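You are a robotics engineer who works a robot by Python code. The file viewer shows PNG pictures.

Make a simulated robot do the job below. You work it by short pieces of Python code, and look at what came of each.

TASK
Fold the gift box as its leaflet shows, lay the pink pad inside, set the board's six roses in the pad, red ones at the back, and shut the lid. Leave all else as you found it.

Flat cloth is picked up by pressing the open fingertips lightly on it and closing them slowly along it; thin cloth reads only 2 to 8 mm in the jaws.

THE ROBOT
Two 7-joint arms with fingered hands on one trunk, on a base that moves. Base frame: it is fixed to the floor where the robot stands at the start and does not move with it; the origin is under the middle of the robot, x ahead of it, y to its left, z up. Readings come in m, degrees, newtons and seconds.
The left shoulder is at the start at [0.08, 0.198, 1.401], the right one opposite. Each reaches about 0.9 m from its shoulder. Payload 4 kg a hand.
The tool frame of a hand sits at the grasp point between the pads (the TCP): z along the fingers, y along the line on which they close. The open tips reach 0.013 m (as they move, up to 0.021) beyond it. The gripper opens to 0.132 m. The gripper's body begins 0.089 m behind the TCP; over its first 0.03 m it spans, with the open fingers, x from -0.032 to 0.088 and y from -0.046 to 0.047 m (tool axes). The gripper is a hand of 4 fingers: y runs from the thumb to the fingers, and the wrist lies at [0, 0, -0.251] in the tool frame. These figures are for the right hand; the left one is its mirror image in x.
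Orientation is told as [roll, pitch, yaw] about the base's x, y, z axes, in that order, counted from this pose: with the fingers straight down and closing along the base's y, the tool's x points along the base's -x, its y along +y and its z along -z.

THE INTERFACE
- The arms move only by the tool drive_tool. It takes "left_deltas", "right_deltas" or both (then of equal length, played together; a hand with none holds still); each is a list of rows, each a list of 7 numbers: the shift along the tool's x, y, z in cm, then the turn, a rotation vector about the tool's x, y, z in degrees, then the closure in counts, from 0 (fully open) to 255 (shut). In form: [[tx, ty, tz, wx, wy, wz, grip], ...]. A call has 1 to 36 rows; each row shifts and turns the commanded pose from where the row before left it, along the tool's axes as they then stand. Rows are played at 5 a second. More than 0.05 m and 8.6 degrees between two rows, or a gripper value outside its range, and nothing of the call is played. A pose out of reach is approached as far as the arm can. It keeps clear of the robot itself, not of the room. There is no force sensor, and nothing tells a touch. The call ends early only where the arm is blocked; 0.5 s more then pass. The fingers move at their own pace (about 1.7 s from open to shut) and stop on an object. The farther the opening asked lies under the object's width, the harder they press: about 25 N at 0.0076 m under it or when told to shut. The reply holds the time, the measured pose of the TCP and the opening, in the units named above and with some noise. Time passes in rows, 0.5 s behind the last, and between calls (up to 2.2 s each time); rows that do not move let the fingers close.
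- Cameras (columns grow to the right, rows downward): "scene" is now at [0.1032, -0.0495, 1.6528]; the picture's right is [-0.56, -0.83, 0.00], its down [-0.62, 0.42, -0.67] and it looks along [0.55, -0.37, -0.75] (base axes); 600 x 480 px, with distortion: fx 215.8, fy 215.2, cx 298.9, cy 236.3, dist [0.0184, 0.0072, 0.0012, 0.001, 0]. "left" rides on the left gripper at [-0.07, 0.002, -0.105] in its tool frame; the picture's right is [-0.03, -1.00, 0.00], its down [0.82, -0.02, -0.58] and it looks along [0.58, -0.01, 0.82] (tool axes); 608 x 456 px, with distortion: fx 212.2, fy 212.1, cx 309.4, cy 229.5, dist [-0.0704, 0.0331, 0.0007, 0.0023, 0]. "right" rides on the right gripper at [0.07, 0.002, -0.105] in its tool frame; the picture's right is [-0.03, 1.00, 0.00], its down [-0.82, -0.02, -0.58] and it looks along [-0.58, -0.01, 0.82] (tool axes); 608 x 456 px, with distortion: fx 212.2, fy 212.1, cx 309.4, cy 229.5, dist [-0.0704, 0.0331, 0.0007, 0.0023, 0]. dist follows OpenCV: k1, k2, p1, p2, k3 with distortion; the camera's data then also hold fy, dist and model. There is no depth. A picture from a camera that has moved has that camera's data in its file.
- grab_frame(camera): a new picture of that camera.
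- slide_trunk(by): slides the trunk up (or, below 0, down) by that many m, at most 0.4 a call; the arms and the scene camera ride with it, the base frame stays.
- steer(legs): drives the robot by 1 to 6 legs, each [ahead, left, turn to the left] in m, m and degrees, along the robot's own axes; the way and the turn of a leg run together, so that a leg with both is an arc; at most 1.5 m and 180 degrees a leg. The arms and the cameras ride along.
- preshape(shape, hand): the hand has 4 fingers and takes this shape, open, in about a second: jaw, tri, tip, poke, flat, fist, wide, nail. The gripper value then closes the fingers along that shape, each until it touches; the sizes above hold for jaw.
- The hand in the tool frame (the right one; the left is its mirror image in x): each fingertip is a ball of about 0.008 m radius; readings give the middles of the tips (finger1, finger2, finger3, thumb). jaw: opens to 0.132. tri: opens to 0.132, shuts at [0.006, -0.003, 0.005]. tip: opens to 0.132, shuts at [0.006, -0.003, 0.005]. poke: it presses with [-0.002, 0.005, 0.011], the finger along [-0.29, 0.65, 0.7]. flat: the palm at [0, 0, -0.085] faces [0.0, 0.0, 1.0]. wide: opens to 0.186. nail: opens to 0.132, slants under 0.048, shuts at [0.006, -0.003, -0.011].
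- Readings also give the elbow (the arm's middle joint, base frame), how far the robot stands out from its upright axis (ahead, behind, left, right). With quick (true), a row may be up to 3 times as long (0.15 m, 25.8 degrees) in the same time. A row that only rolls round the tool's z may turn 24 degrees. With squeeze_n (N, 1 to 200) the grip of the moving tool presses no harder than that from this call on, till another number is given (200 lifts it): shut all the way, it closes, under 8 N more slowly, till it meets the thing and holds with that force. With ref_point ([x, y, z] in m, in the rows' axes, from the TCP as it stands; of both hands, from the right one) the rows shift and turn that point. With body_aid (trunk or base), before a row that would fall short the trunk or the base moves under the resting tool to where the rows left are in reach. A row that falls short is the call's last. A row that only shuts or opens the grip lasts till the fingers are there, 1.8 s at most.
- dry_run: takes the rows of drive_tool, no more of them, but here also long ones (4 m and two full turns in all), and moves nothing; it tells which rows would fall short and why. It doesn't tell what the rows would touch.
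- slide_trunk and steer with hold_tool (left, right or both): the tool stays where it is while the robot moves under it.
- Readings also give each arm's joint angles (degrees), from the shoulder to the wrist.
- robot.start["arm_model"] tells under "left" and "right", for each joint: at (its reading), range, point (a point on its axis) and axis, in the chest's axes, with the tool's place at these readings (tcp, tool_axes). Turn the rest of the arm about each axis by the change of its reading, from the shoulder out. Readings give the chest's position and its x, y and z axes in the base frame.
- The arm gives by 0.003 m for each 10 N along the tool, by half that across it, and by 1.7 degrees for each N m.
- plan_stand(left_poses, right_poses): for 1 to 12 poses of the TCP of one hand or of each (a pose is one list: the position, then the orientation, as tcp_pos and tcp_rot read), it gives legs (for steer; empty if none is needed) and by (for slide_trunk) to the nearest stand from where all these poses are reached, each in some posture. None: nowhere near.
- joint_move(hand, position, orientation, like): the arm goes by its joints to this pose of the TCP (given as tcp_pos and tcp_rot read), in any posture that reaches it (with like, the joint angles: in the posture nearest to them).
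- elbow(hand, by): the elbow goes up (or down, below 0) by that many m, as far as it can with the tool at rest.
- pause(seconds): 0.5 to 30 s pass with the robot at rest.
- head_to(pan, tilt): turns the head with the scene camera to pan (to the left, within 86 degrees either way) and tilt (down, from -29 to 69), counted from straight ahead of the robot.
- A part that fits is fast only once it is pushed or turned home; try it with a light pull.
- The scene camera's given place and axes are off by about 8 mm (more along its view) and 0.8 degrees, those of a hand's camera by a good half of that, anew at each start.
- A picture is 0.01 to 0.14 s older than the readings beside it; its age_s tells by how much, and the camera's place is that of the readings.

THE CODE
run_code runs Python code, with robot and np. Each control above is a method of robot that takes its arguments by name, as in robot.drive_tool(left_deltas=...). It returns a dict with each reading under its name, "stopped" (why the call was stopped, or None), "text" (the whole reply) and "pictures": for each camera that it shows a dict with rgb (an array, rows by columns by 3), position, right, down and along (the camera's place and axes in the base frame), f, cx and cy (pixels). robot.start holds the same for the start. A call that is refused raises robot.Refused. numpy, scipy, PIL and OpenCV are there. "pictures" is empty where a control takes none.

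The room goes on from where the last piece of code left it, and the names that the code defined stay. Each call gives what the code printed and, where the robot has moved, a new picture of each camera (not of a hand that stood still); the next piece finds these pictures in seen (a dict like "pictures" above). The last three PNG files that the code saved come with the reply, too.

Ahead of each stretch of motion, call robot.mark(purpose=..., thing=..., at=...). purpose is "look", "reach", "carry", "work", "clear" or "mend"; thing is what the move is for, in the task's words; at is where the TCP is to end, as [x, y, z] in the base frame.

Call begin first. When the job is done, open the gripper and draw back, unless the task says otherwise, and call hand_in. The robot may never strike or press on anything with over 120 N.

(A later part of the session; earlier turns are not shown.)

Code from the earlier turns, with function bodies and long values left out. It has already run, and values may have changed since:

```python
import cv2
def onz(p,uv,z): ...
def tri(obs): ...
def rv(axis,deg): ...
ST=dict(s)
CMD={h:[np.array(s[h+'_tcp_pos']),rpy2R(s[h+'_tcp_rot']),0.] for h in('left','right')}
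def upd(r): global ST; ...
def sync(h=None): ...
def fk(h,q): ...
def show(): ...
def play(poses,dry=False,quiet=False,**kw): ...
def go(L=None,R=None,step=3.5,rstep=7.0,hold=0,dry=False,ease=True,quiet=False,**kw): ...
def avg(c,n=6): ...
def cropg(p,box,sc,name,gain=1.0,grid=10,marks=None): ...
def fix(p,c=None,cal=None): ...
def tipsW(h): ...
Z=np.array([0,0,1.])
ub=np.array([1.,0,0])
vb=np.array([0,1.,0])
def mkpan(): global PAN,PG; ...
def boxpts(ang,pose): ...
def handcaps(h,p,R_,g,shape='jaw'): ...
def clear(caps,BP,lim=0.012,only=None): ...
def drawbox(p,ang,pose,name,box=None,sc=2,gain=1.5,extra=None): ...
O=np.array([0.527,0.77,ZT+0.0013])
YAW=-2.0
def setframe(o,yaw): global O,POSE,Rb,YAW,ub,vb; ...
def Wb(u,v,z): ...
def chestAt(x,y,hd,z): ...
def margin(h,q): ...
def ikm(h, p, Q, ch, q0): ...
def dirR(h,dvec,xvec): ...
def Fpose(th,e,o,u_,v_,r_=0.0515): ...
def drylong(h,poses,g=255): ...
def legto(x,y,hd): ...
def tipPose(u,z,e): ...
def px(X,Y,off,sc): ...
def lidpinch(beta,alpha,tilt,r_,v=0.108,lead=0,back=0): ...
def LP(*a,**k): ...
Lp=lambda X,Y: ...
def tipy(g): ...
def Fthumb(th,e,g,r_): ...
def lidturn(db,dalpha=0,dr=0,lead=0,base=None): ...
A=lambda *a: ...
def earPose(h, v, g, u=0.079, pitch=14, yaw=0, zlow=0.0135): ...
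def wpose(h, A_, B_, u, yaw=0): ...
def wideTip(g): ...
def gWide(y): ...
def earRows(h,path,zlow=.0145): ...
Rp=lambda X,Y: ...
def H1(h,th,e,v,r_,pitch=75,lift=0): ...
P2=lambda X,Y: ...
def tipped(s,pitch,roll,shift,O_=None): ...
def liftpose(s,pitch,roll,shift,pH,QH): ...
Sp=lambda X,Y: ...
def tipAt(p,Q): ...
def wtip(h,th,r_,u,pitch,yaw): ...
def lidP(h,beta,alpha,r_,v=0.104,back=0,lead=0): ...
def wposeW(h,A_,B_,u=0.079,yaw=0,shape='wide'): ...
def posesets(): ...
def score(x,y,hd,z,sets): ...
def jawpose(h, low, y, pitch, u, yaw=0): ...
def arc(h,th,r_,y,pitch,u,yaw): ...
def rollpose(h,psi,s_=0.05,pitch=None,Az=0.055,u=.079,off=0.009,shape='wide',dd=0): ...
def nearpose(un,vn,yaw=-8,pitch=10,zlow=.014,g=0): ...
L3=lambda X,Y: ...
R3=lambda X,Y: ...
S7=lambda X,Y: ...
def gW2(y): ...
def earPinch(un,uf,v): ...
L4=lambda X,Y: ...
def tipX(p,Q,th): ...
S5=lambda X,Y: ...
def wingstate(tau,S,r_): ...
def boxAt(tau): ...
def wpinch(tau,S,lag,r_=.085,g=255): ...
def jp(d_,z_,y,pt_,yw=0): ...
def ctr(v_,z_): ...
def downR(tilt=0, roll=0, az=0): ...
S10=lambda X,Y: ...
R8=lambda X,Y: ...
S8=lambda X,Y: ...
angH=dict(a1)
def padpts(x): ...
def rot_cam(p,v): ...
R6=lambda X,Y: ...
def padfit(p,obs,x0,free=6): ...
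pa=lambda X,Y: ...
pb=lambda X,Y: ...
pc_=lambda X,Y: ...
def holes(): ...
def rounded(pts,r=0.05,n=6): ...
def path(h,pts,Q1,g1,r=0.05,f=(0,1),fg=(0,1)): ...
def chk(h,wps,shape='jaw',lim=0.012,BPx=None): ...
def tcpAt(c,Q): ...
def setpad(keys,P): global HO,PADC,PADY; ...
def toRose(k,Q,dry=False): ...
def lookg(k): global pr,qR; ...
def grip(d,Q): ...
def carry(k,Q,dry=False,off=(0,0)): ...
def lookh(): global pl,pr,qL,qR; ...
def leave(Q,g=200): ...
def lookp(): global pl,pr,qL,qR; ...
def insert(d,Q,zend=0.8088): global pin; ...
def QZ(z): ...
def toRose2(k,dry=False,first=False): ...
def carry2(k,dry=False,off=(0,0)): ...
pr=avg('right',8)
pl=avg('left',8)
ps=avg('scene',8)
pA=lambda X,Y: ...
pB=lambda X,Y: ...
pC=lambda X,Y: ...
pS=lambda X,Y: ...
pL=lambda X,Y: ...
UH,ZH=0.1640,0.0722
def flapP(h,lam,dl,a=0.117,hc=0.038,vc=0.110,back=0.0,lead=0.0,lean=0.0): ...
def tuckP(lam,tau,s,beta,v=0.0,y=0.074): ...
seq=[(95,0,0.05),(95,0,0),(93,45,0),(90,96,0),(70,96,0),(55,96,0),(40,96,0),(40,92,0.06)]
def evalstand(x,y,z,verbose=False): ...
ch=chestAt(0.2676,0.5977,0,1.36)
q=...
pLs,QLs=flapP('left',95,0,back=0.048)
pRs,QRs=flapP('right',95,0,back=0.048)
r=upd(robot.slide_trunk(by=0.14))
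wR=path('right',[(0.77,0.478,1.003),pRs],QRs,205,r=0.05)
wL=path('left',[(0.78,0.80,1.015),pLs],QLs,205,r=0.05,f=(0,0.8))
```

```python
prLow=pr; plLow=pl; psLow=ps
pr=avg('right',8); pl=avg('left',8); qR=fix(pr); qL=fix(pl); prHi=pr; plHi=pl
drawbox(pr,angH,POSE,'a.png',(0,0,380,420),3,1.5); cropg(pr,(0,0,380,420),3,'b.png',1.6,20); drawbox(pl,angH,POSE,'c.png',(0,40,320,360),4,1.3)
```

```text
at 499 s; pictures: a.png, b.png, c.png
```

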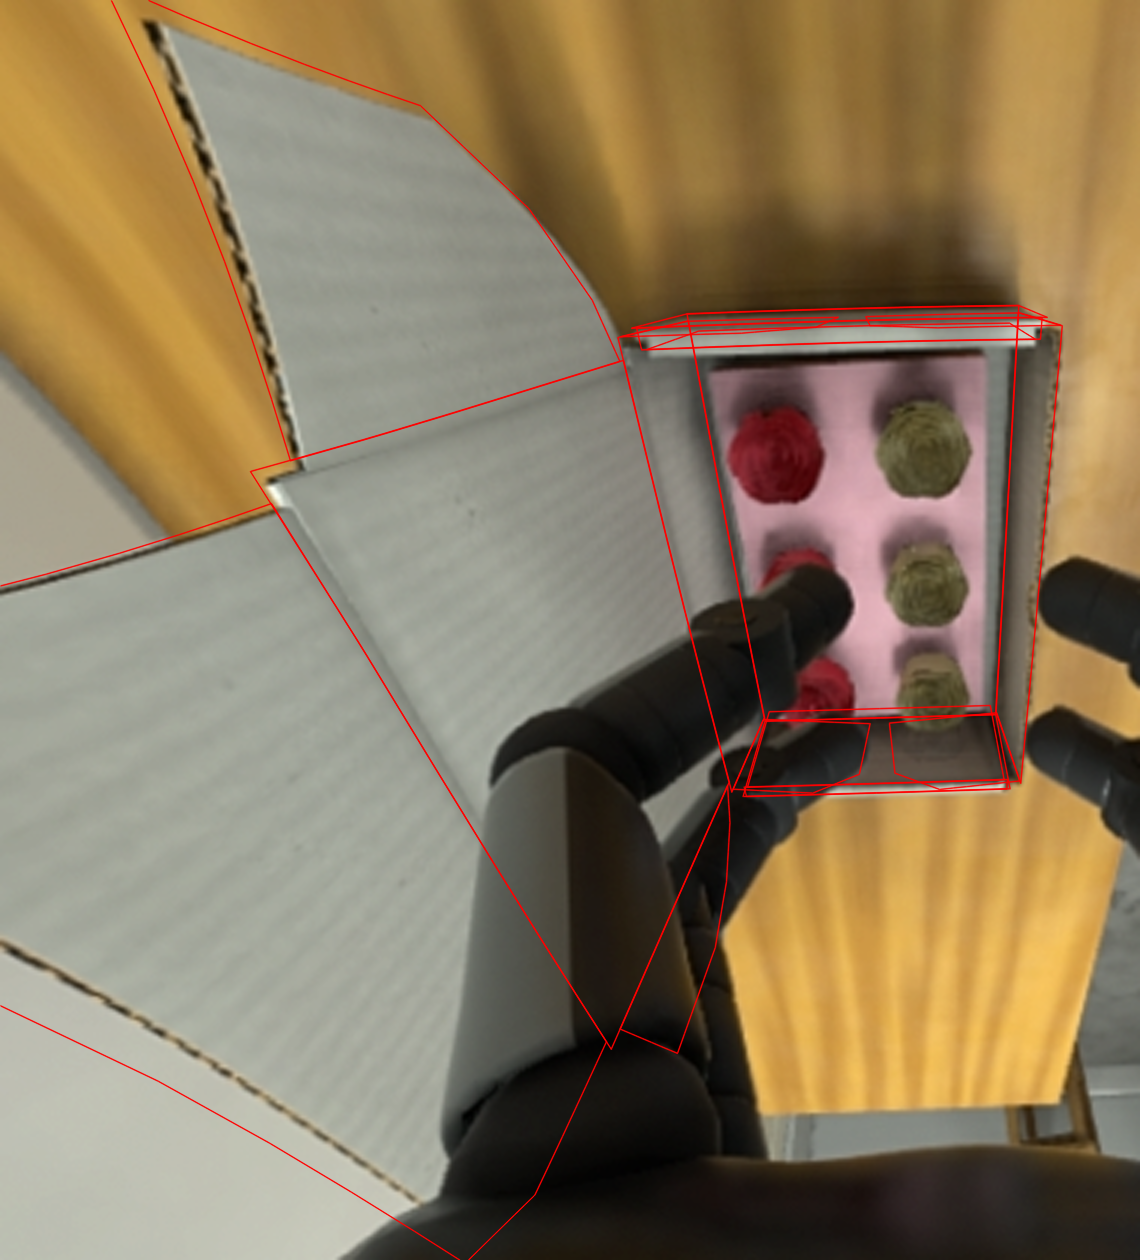

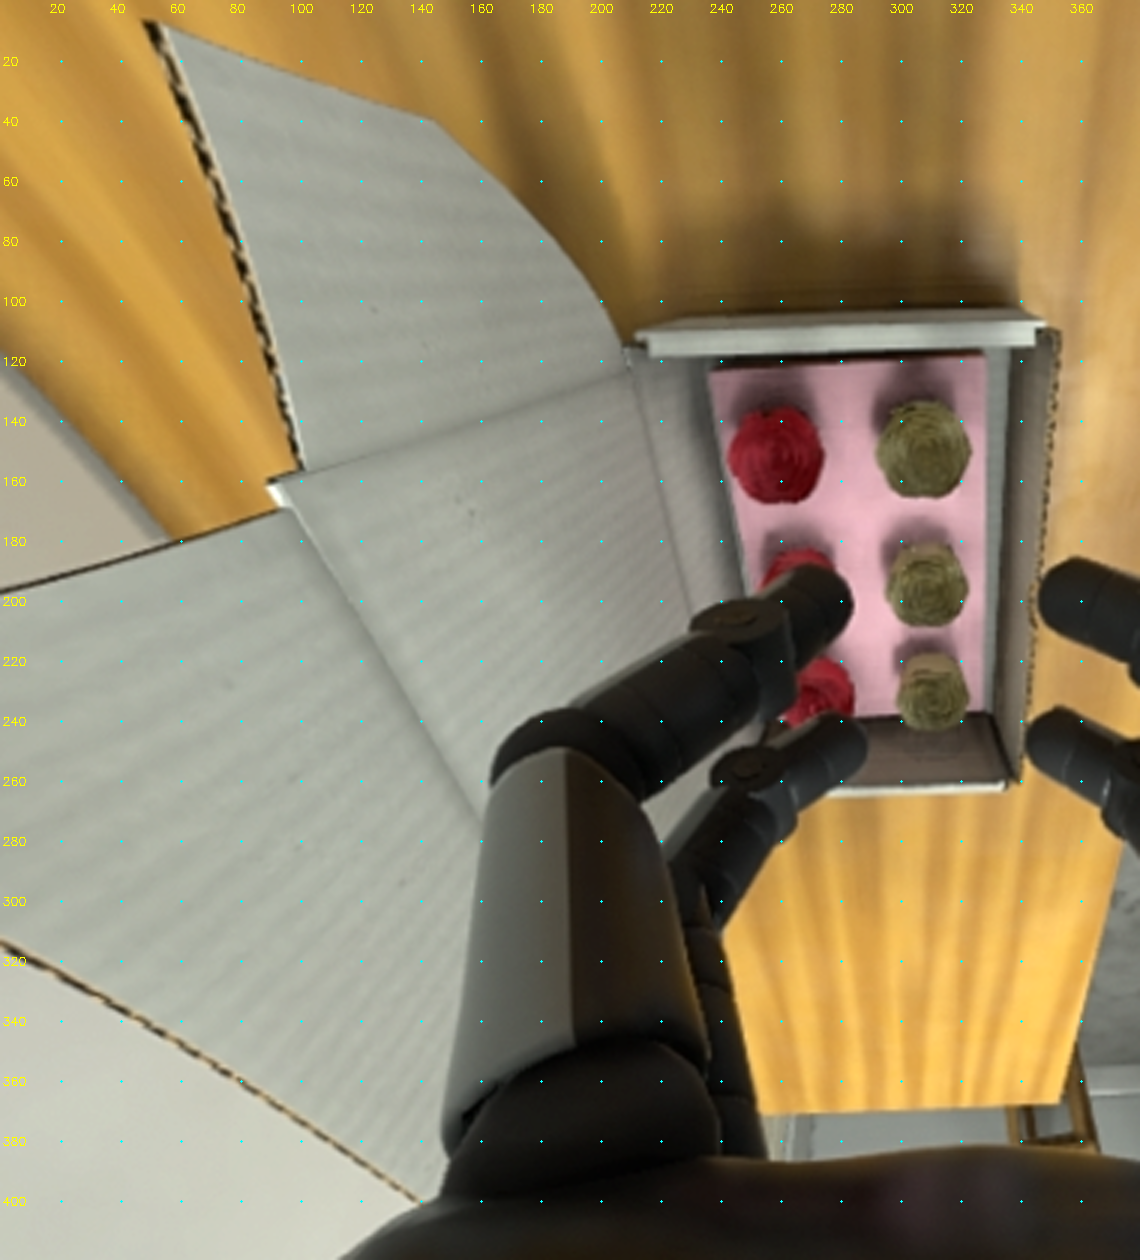

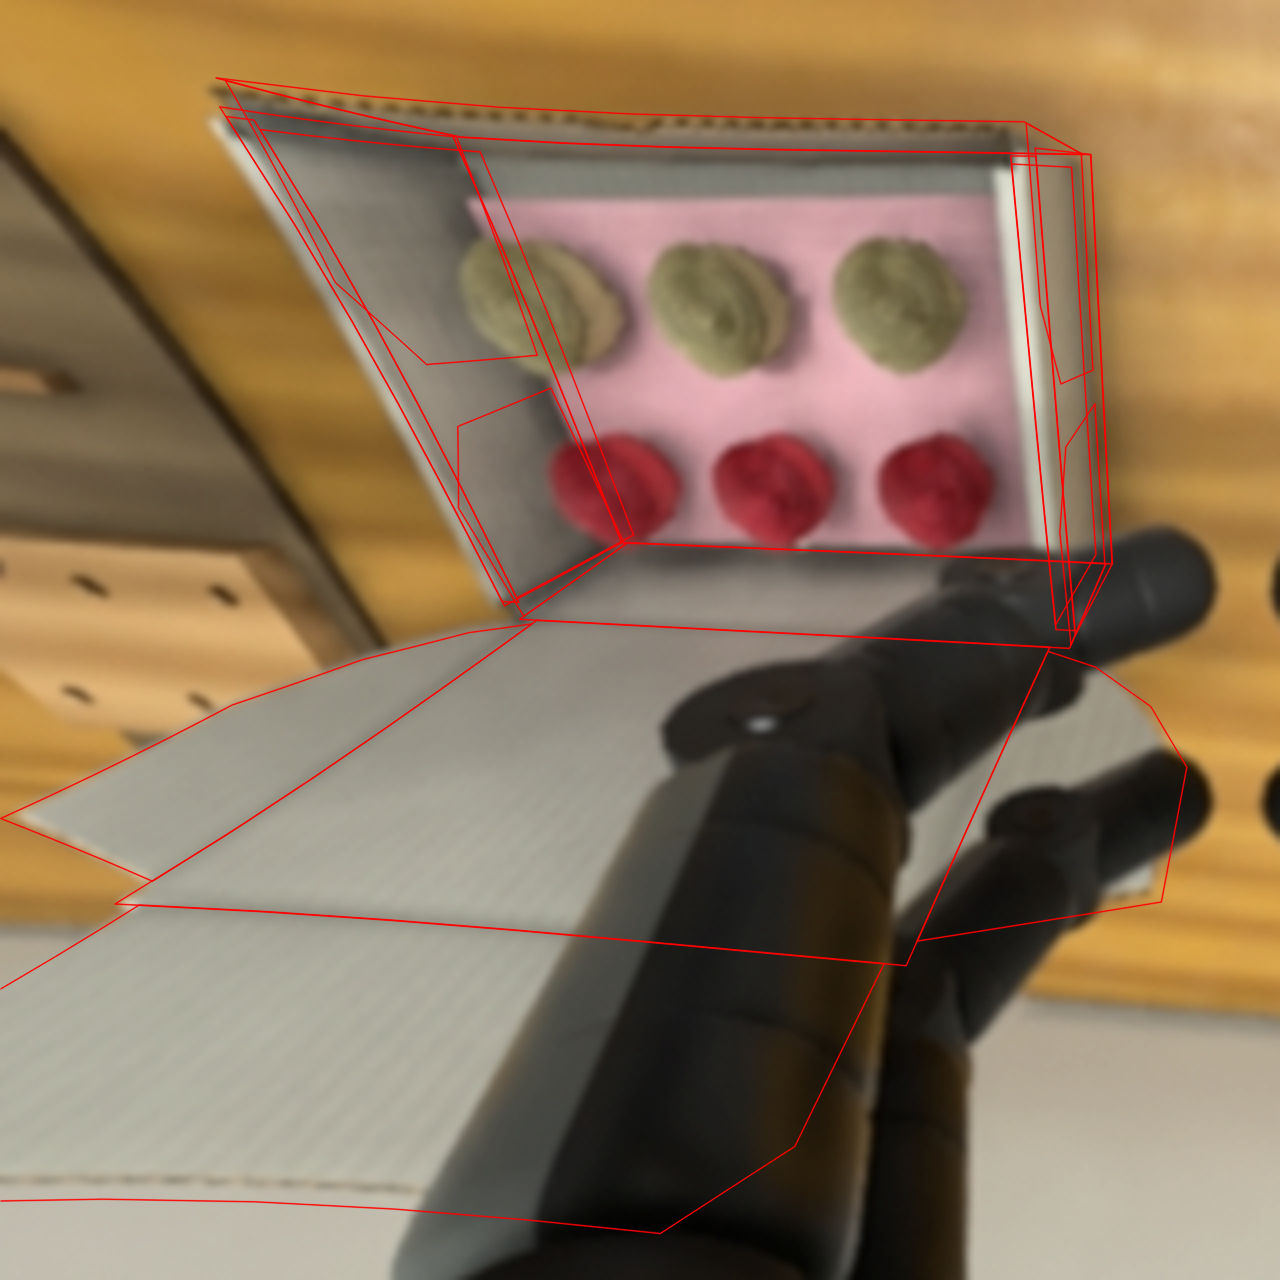

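```python
pR=lambda X,Y:px(X,Y,(0,0),3); pL=lambda X,Y:px(X,Y,(0,40),4); pS=lambda X,Y:px(X,Y,(230,190),8); qS=fix(psLow)
def B3(P): P=np.atleast_2d(P)-O; return np.c_[P@ub,P@vb,P[:,2]].round(4)
for nm,o in {'Dr top outer':[(qR,pR(160,24)),(qL,pL(20,818)),(qS,pS(945,313))],'T crease right':[(qR,pR(283,490)),(qL,pL(128,903))],'Dr low outer':[(qR,pR(437,122)),(qL,pL(232,708)),(fix(prLow),px(0,122,(0,0),2))][:2],
   'hinge right':[(qR,pR(633,370)),(qL,pL(530,626)),(fix(prLow),px(82,198,(100,90),3))],'Dl top outer':[(qL,pL(1152,893)),(qS,pS(82,285))],'F top right':[(qR,pR(1056,331)),(qL,pL(212,92)),(fix(prLow),px(897,130,(100,90),3))],'F top left':[(qR,pR(1019,782)),(qL,pL(1005,132)),(fix(prLow),px(768,742,(100,90),3))]}.items():
    X,res=tri(o); print(nm,B3(X),np.abs(res).max().round(1))
def onlid(q,uv,lam=95):
    l=np.radians(lam); e=-np.cos(l)*ub+np.sin(l)*Z; n=-np.sin(l)*ub-np.cos(l)*Z; H_=Wb(UH,0,ZH)+0.0013*n; out=[]
    for u_ in uv:
        d=onz(q,np.array([u_]),0.0)[0]-q['position']; t=((H_-q['position'])@n)/(d@n); X=q['position']+t*d-H_; out.append([X@e,X@vb])
    return np.round(out,4).tolist()
for lam in(95,96,97):
    print(lam,'R: Dr top',onlid(qR,[pR(165,26),pR(305,468),pR(285,490),pR(437,122),pR(480,420),pR(400,690),pR(0,945),pR(420,1200),pR(0,595)],lam))
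    print('   L:',onlid(qL,[pL(24,818),pL(128,903),pL(570,933),pL(0,1178),pL(410,1188),pL(1150,890)],lam))
```

```text
Dr top outer [[ 0.1745 -0.1729  0.1932]] 5.4
T crease right [[ 0.1762 -0.107   0.224 ]] 2.6
Dr low outer [[ 0.1685 -0.1709  0.1408]] 2.5
hinge right [[ 0.1612 -0.1082  0.0776]] 1.8
Dl top outer [[0.1704 0.1718 0.1976]] 0.6
F top right [[-0.0033 -0.1173  0.077 ]] 1.4
F top left [[-0.0045  0.1143  0.0753]] 1.1
95 R: Dr top [[0.1216, -0.1714], [0.1445, -0.1094], [0.1506, -0.1068], [0.0656, -0.1714], [0.0913, -0.1077], [0.1517, -0.0598], [0.2182, -0.063], [0.2179, 0.0498], [0.1916, -0.1037]]
   L: [[0.126, -0.1654], [0.1538, -0.1053], [0.1537, 0.0173], [0.2189, -0.0483], [0.2186, 0.0295], [0.1226, 0.1706]]
96 R: Dr top [[0.1194, -0.1718], [0.1423, -0.1088], [0.1484, -0.1061], [0.0639, -0.1717], [0.0892, -0.1073], [0.1495, -0.0582], [0.2169, -0.0608], [0.2166, 0.0552], [0.1898, -0.1027]]
   L: [[0.1242, -0.1698], [0.152, -0.1098], [0.1519, 0.0145], [0.2176, -0.0536], [0.2174, 0.0258], [0.1207, 0.1702]]
97 R: Dr top [[0.1173, -0.1723], [0.1402, -0.1082], [0.1463, -0.1055], [0.0623, -0.1719], [0.0873, -0.1069], [0.1474, -0.0567], [0.2157, -0.0586], [0.2154, 0.0606], [0.1881, -0.1018]]
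   L: [[0.1224, -0.1741], [0.1503, -0.1143], [0.1501, 0.0119], [0.2165, -0.0588], [0.2163, 0.0222], [0.119, 0.1699]]
at 499 s; pictures: none, as the robot has not moved
```

```python
def setpan():
    PAN['L']=('B',(0.2305,0),(0,-1),[(0.2305,-0.1085),(0.3825,-0.1085),(0.3825,0.1085),(0.2305,0.1085)])
    PAN['T']=('L',(0.3825,0),(0,-1),[(0.3825,-0.103),(0.4325,-0.103),(0.449,-0.085),(0.449,0.085),(0.4325,0.103),(0.3825,0.103)])
    for k,s in(('Dl',1),('Dr',-1)):
        PAN[k]=('L',(0,s*0.1085),(s,0),[(0.2305+a,s*(0.1085+h)) for a,h in[(0.003,0),(0.012,0.021),(0.035,0.046),(0.066,0.063),(0.122,0.063),(0.1445,0)]])
    from matplotlib.path import Path
def grid_of(poly,d=0.003):
    poly=np.array(poly); lo,hi=poly.min(0),poly.max(0); X,Y=np.meshgrid(np.arange(lo[0],hi[0]+1e-9,d),np.arange(lo[1],hi[1]+1e-9,d)); P=np.c_[X.ravel(),Y.ravel()]
    c=(poly*1e4).astype(np.float32); ins=np.array([cv2.pointPolygonTest(c,(float(x*1e4),float(y*1e4)),False)>=0 for x,y in P])
    E=np.vstack([np.linspace(poly[i],poly[(i+1)%len(poly)],max(2,int(np.linalg.norm(poly[i]-poly[(i+1)%len(poly)])/0.002))) for i in range(len(poly))])
    P=np.vstack([P[ins],E]); return np.c_[P,np.zeros(len(P))]
try: setpan()
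except ImportError: pass
for k in('L','T','Dl','Dr'): PG[k]=grid_of(PAN[k][3])
FA=dict(a=0.114,hc=0.037,vc=0.1085)
pLs,QLs=flapP('left',95,0,back=0.045,**FA); pRs,QRs=flapP('right',95,0,back=0.045,**FA)
wR=path('right',[(0.77,0.479,1.002),pRs],QRs,205,r=0.05)
wL=path('left',[(0.78,0.80,1.012),pLs],QLs,205,r=0.05,f=(0,0.85))
chk('right',wR,'jaw',0.012); chk('left',wL,'jaw',0.012)
robot.mark(purpose='reach',thing='dust flaps',at=[float(x) for x in flapP('right',95,0,**FA)[0]])
r=go(L=wL,R=wR,rstep=8.0,squeeze_n=200)
def both(gain=1.4,ang=None):
    global pr,pl,qR,qL
    pr=avg('right',6); pl=avg('left',6); qR=fix(pr); qL=fix(pl)
    drawbox(pr,ang or angH,POSE,'a.png',(170,60,450,330),4,gain*1.2); drawbox(pl,ang or angH,POSE,'b.png',(170,60,450,330),4,gain)
both()
```

```text
3 [0.8   0.481 1.   ] m 17.0 e 0.0 {'T': (12.0, '-t1')}
4 [0.832 0.478 0.998] m 21.0 e 0.0 {'Dr': (11.5, '-t3')}
6 rows
0 [0.754 0.825 1.024] m 4.0 e 0.0 {}
14 rows
left [0.8578 0.7675 0.9995] [ 4.9  0.1 88. ] open 0.0352 err mm [ 0.4 -1.5  2.8] deg 0.2 q [-3.1, 19.9, 50.8, 38.9, 63.5, -151.7, -115.6]
right [0.8467 0.479  0.9972] [ 5.   0.  88.1] open 0.0362 err mm [-0.3  0.8  0.5] deg 0.1 q [-8.6, 16.4, 60.7, 29.3, 58.3, -144.5, -111.9]
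t 501.8 base [0.2676, 0.5977, 0.3] chest [0.2729, 0.5989, 1.3619]
at 502 s; pictures: scene, right, left, a.png, b.png
```

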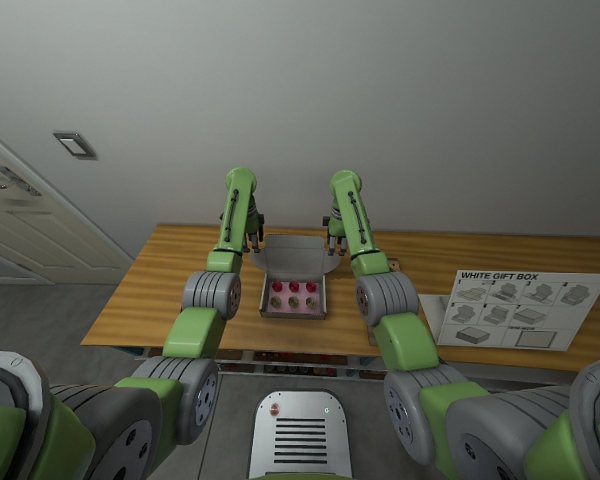

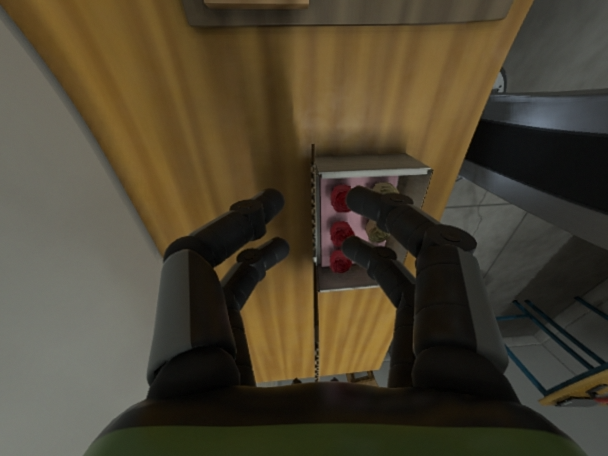

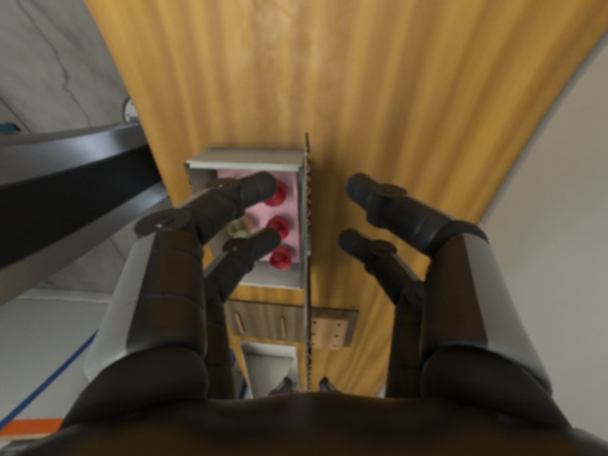

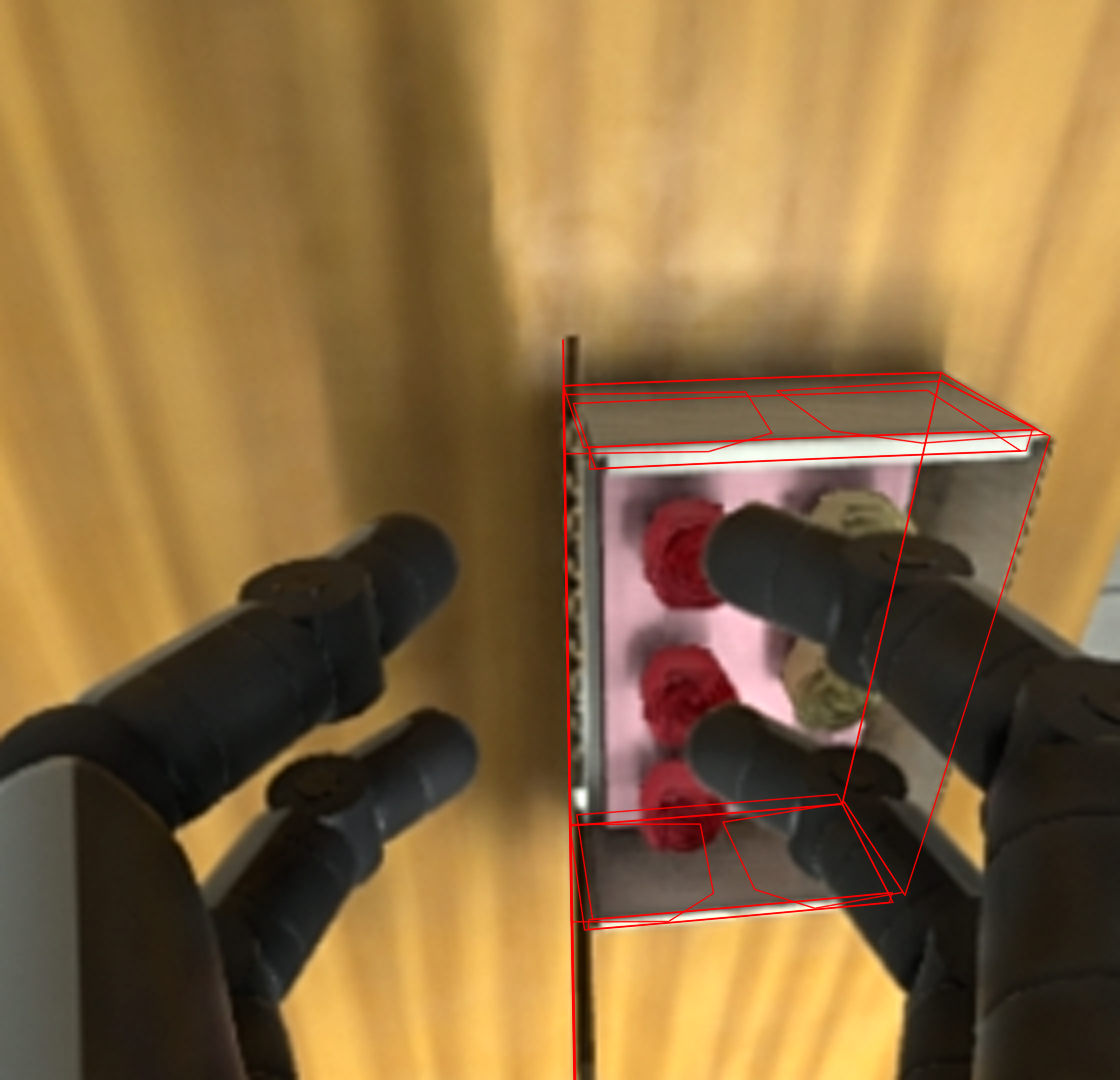

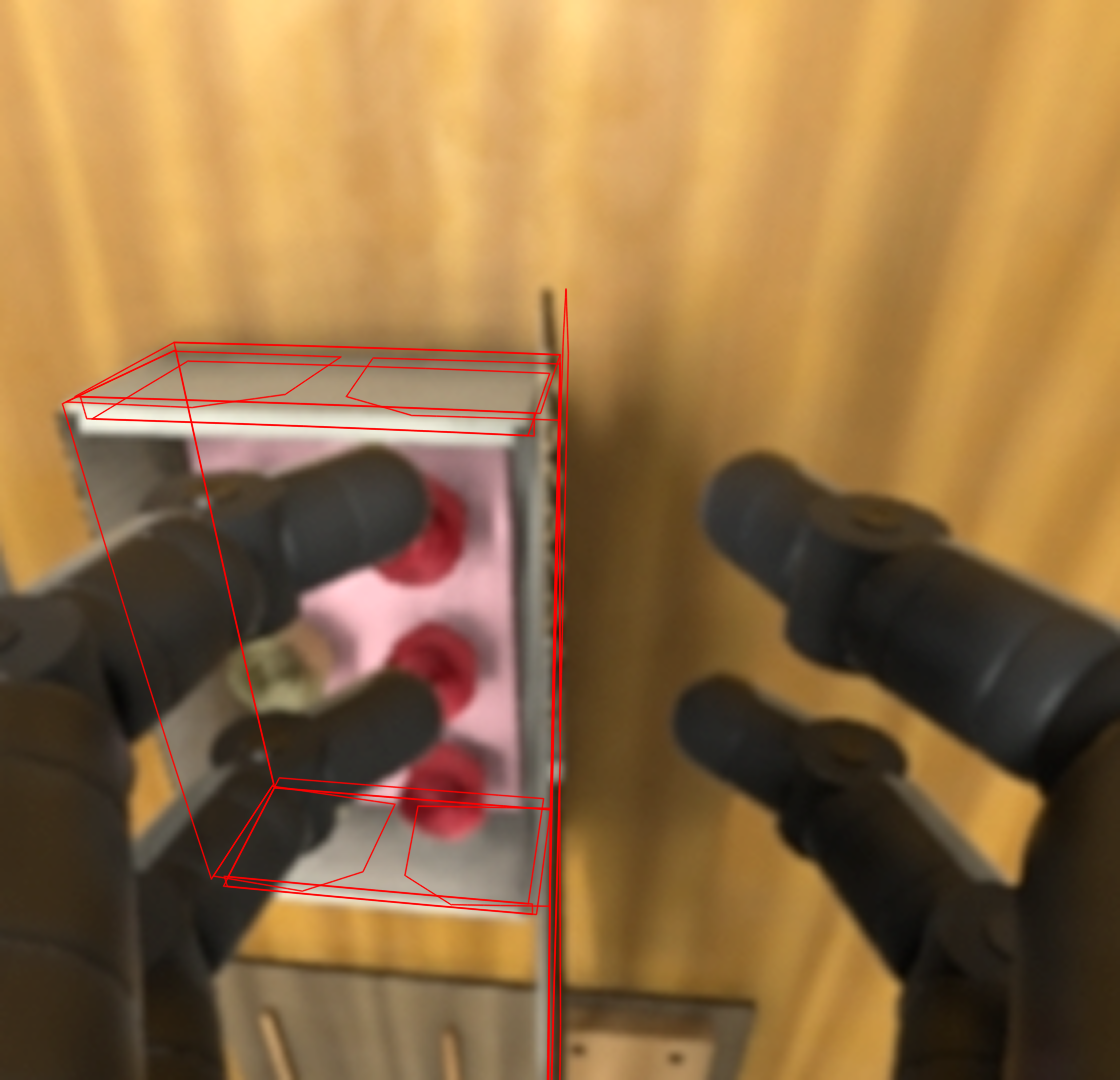

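```python
UH=0.1626
pLg,QLg=flapP('left',95,0,**FA); pRg,QRg=flapP('right',95,0,**FA)
eL=A(0.0003,-0.0010,0.0015); eR=A(0,0.0005,0.0003)
robot.mark(purpose='reach',thing='dust flaps',at=[float(x) for x in pRg])
r=go(L=[(pLg-eL,QLg,222)],R=[(pRg-eR,QRg,222)],step=1.6)
both()
print(B3(tipsW('left')),B3(tipsW('right')))
```

```text
left [0.8527 0.769  0.9512] [ 4.9  0.1 88. ] open 0.0237 err mm [ 0.9 -1.2  0.9] deg 0.2 q [-3.0, 18.9, 42.3, 44.7, 56.8, -143.5, -122.3]
right [0.8407 0.4793 0.9503] [ 4.9  0.  88.1] open 0.0238 err mm [-1.   1.4 -1.2] deg 0.2 q [-8.7, 14.5, 53.8, 34.4, 52.7, -137.0, -117.4]
t 503.1 base [0.2676, 0.5977, 0.3] chest [0.2726, 0.5988, 1.3619]
[[0.1537 0.1639 0.1867]
 [0.1539 0.1278 0.1865]
 [0.1921 0.1273 0.1833]
 [0.193  0.1628 0.1829]] [[ 0.1522 -0.1625  0.1862]
 [ 0.1529 -0.1271  0.186 ]
 [ 0.1913 -0.1268  0.1827]
 [ 0.1911 -0.1622  0.182 ]]
at 503 s; pictures: scene, right, left, a.png, b.png
```

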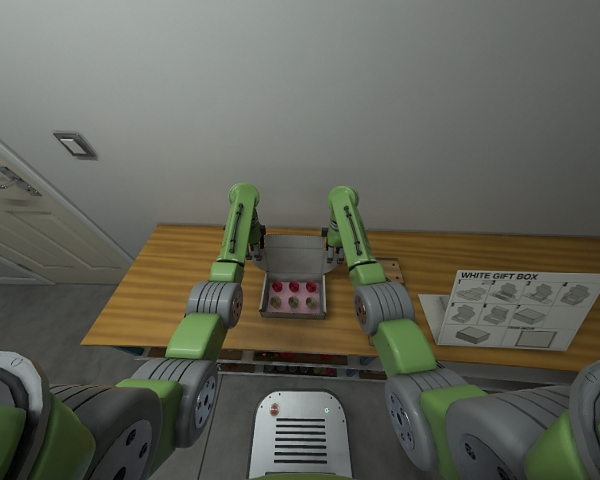

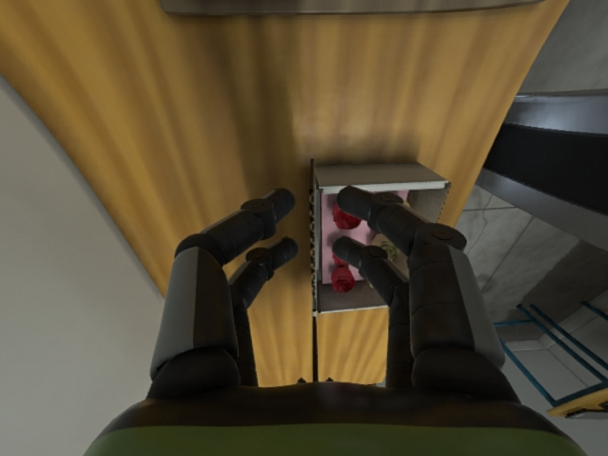

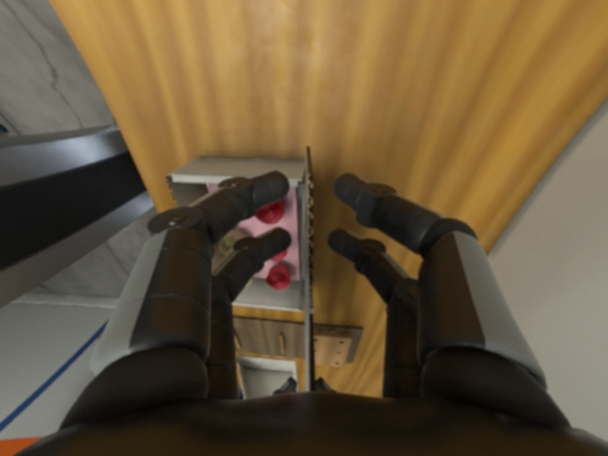

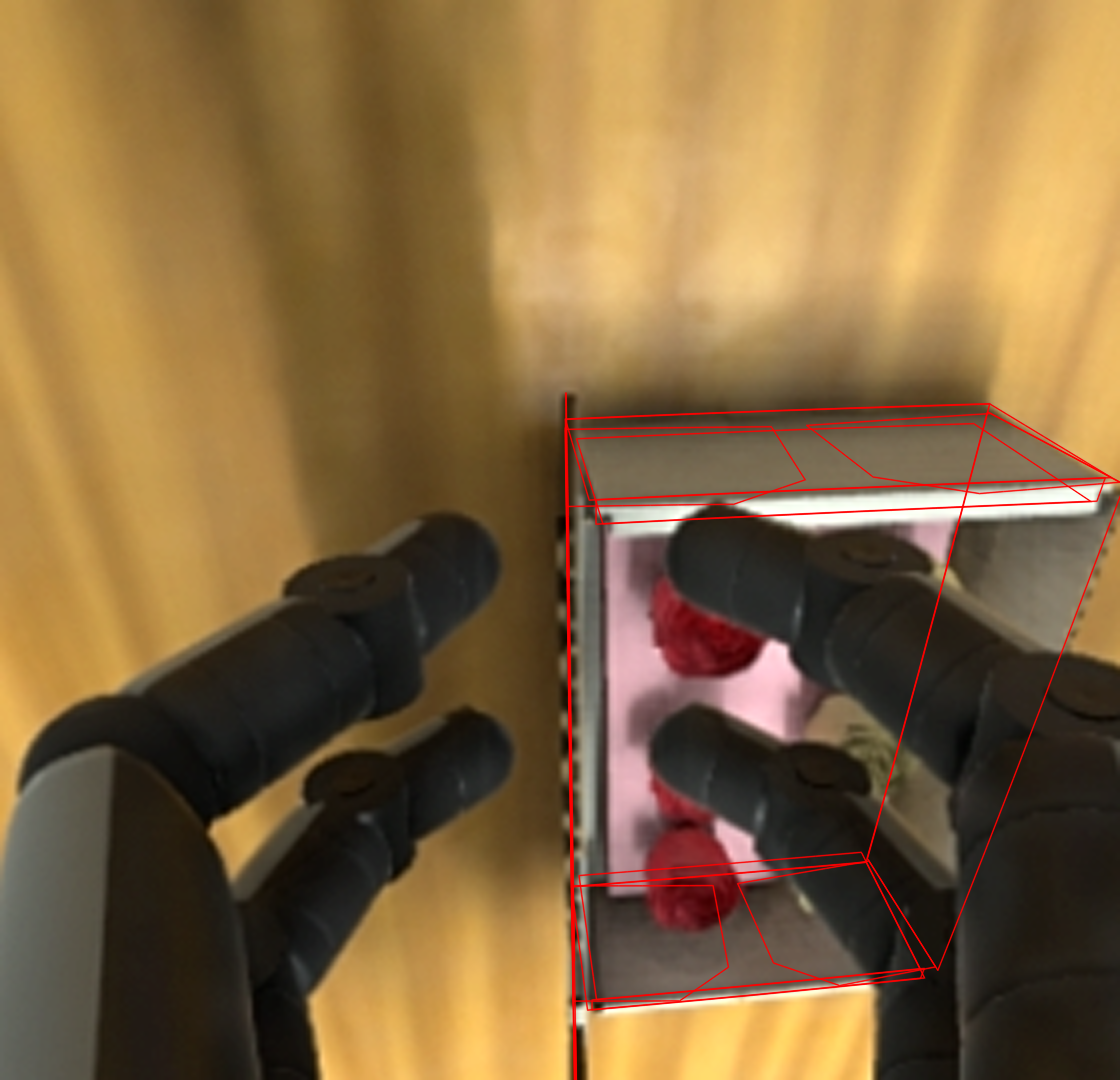

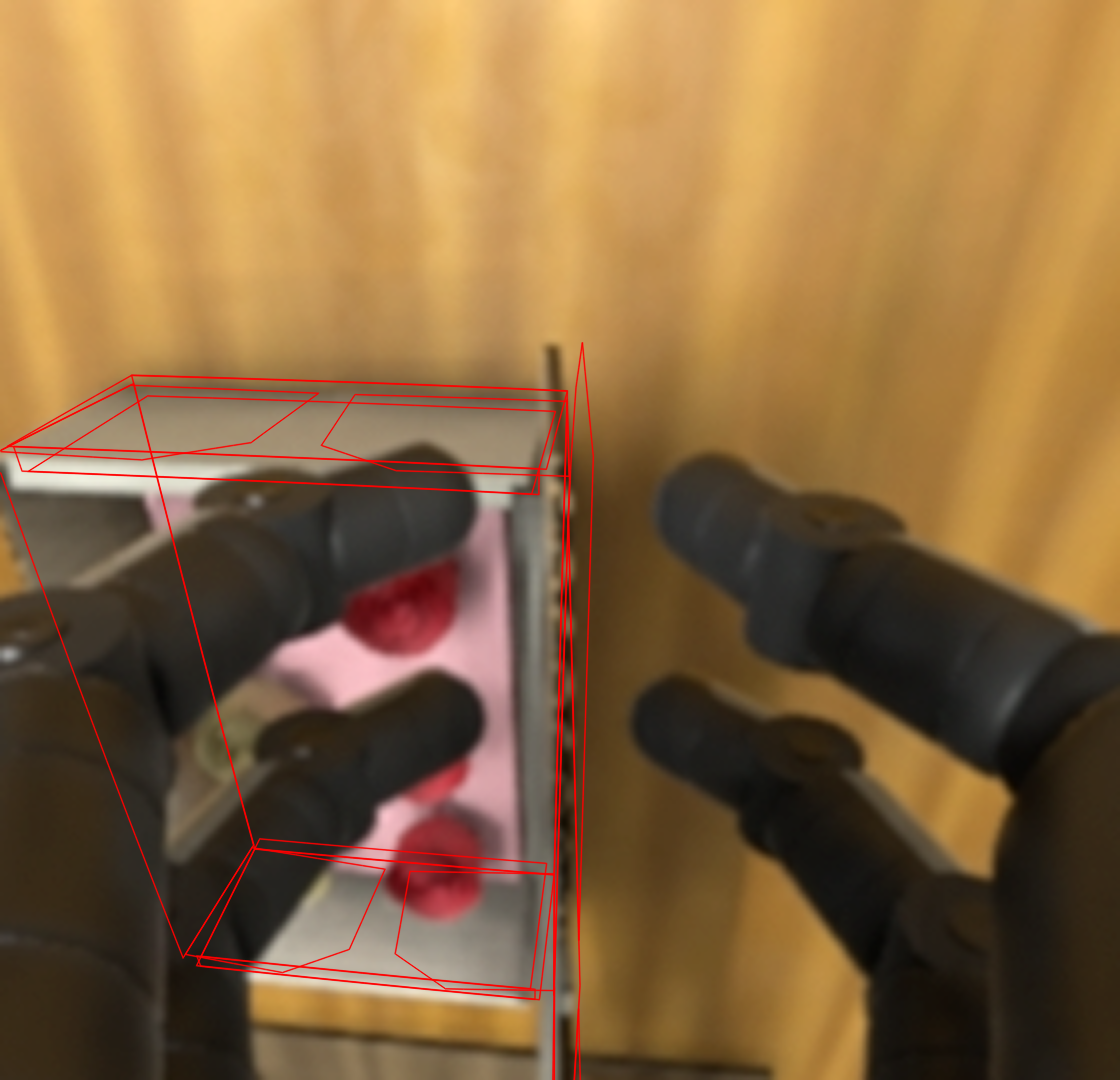

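```python
def flapseq(h,steps,e):
    return [(flapP(h,lam,dl,lead=ld,**FA)[0]-e,flapP(h,lam,dl,lead=ld,**FA)[1],255) for lam,dl,ld in steps]
eL=A(0.0008,-0.0010,0.0010); eR=A(-0.0012,0.0008,-0.0005)
roll=[(95,d,0.05*d) for d in np.linspace(0,94,14)[1:]]
swing=[(l,94,4.7) for l in np.linspace(95,38,12)[1:]]
PL_=flapseq('left',roll+swing,eL); PR_=flapseq('right',roll+swing,eR)
r=play({'left':PL_,'right':PR_},dry=True)
for (lam,dl,ld),a_,b_ in list(zip(roll+swing,PL_,PR_))[::2]+[((38,94,4.7),PL_[-1],PR_[-1])]:
    BP=boxpts(dict(angH,L=95-lam,Dl=dl,Dr=dl),POSE)
    print(round(lam),round(dl),clear(handcaps('left',a_[0],a_[1],255),BP,0.012,only=['L','T','F','Sl','Rl','Il']),clear(handcaps('right',b_[0],b_[1],255),BP,0.012,only=['L','T','F','Sr','Rr','Ir']))
```

```text
every row is in reach
left fingertips at the last pose, as now bent (base frame): [[0.716, 0.714, 0.862], [0.738, 0.718, 0.89], [0.736, 0.756, 0.886], [0.714, 0.752, 0.858]]
right fingertips at the last pose, as now bent (base frame): [[0.712, 0.546, 0.864], [0.734, 0.538, 0.892], [0.729, 0.5, 0.887], [0.707, 0.506, 0.859]]
95 7 {'L': (11.8, '+t3')} {}
95 22 {} {'L': (12.0, '-f3')}
95 36 {} {'L': (11.7, '-f3')}
95 51 {} {'L': (11.5, '-f3')}
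95 65 {} {'L': (11.1, '-f3')}
95 80 {} {'L': (10.6, '-f3'), 'T': (10.3, '-f1')}
95 94 {'L': (4.4, '+f1'), 'T': (3.4, '+f1')} {'L': (3.4, '-f1'), 'T': (1.5, '-f1')}
85 94 {'L': (4.8, '+f1'), 'T': (3.6, '+f1')} {'L': (3.3, '-f1'), 'T': (1.4, '-f1')}
74 94 {'L': (5.0, '+f1'), 'T': (3.7, '+f1')} {'L': (3.3, '-f1'), 'T': (1.3, '-f1')}
64 94 {'L': (5.2, '+f1'), 'T': (3.7, '+f1')} {'L': (3.2, '-f1'), 'T': (1.2, '-f1')}
54 94 {'L': (5.4, '+f1'), 'T': (3.6, '+f1')} {'L': (3.1, '-f1'), 'T': (1.1, '-f1')}
43 94 {'L': (5.4, '+f1'), 'T': (3.4, '+f1')} {'L': (3.0, '-f1'), 'T': (1.0, '-f1')}
38 94 {'L': (5.4, '+f1'), 'T': (3.3, '+f1')} {'L': (2.9, '-f1'), 'T': (0.9, '-f1')}
at 503 s; pictures: scene
```

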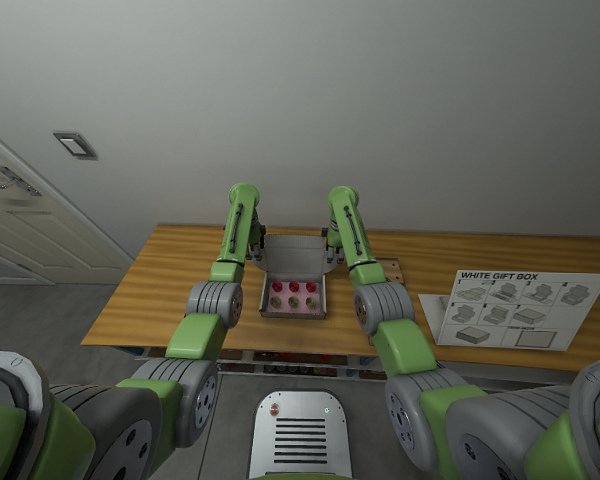

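```python
robot.mark(purpose='reach',thing='dust flaps',at=[float(x) for x in pRg])
r=play({'left':[(pLg-eL,QLg,240),(pLg-eL,QLg,255)],'right':[(pRg-eR,QRg,240),(pRg-eR,QRg,255)]},quiet=True,squeeze_n=200)
print(ST['left_opening'],ST['right_opening'],ST['left_fingertips'],ST['right_fingertips'])
robot.mark(purpose='work',thing='dust flaps',at=[float(x) for x in PR_[12][0]])
r=play({'left':PL_[:7],'right':PR_[:7]})
print(roll[6],ST['left_fingertips'],ST['right_fingertips'])
both(ang=dict(angH,Dl=roll[6][1],Dr=roll[6][1]))
```

```text
0.0004 0.0 [[-0.0186, 0.007, 0.0041], [0.0178, 0.0063, 0.0041], [0.0183, -0.0053, 0.0052], [-0.0185, -0.0056, 0.0047]] [[0.018, 0.0085, 0.0037], [-0.018, 0.0072, 0.0052], [-0.017, -0.0048, 0.0035], [0.0182, -0.0046, 0.0034]]
left [0.8219 0.7558 0.9548] [  2.9  -3.8 140.4] open 0.0002 err mm [-0.4 -1.9  1.5] deg 0.6 q [-4.6, 6.7, 60.5, 37.4, 54.7, -140.7, -70.2]
right [0.8136 0.4933 0.9555] [ 3.1  3.7 35.4] open 0.0 err mm [-1.3  1.2  0.7] deg 0.6 q [-10.6, 4.5, 70.0, 26.4, 50.5, -133.2, -65.2]
t 506.9 base [0.2676, 0.5977, 0.3] chest [0.2712, 0.599, 1.3625]
(95, np.float64(50.61538461538461), np.float64(2.5307692307692307)) [[-0.0173, 0.0057, 0.0038], [0.0178, 0.0075, 0.0044], [0.0182, -0.0061, 0.0047], [-0.0185, -0.0056, 0.0047]] [[0.018, 0.0085, 0.0037], [-0.018, 0.0072, 0.0052], [-0.017, -0.0048, 0.0035], [0.0178, -0.0034, 0.005]]
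at 507 s; pictures: scene, right, left, a.png, b.png
```

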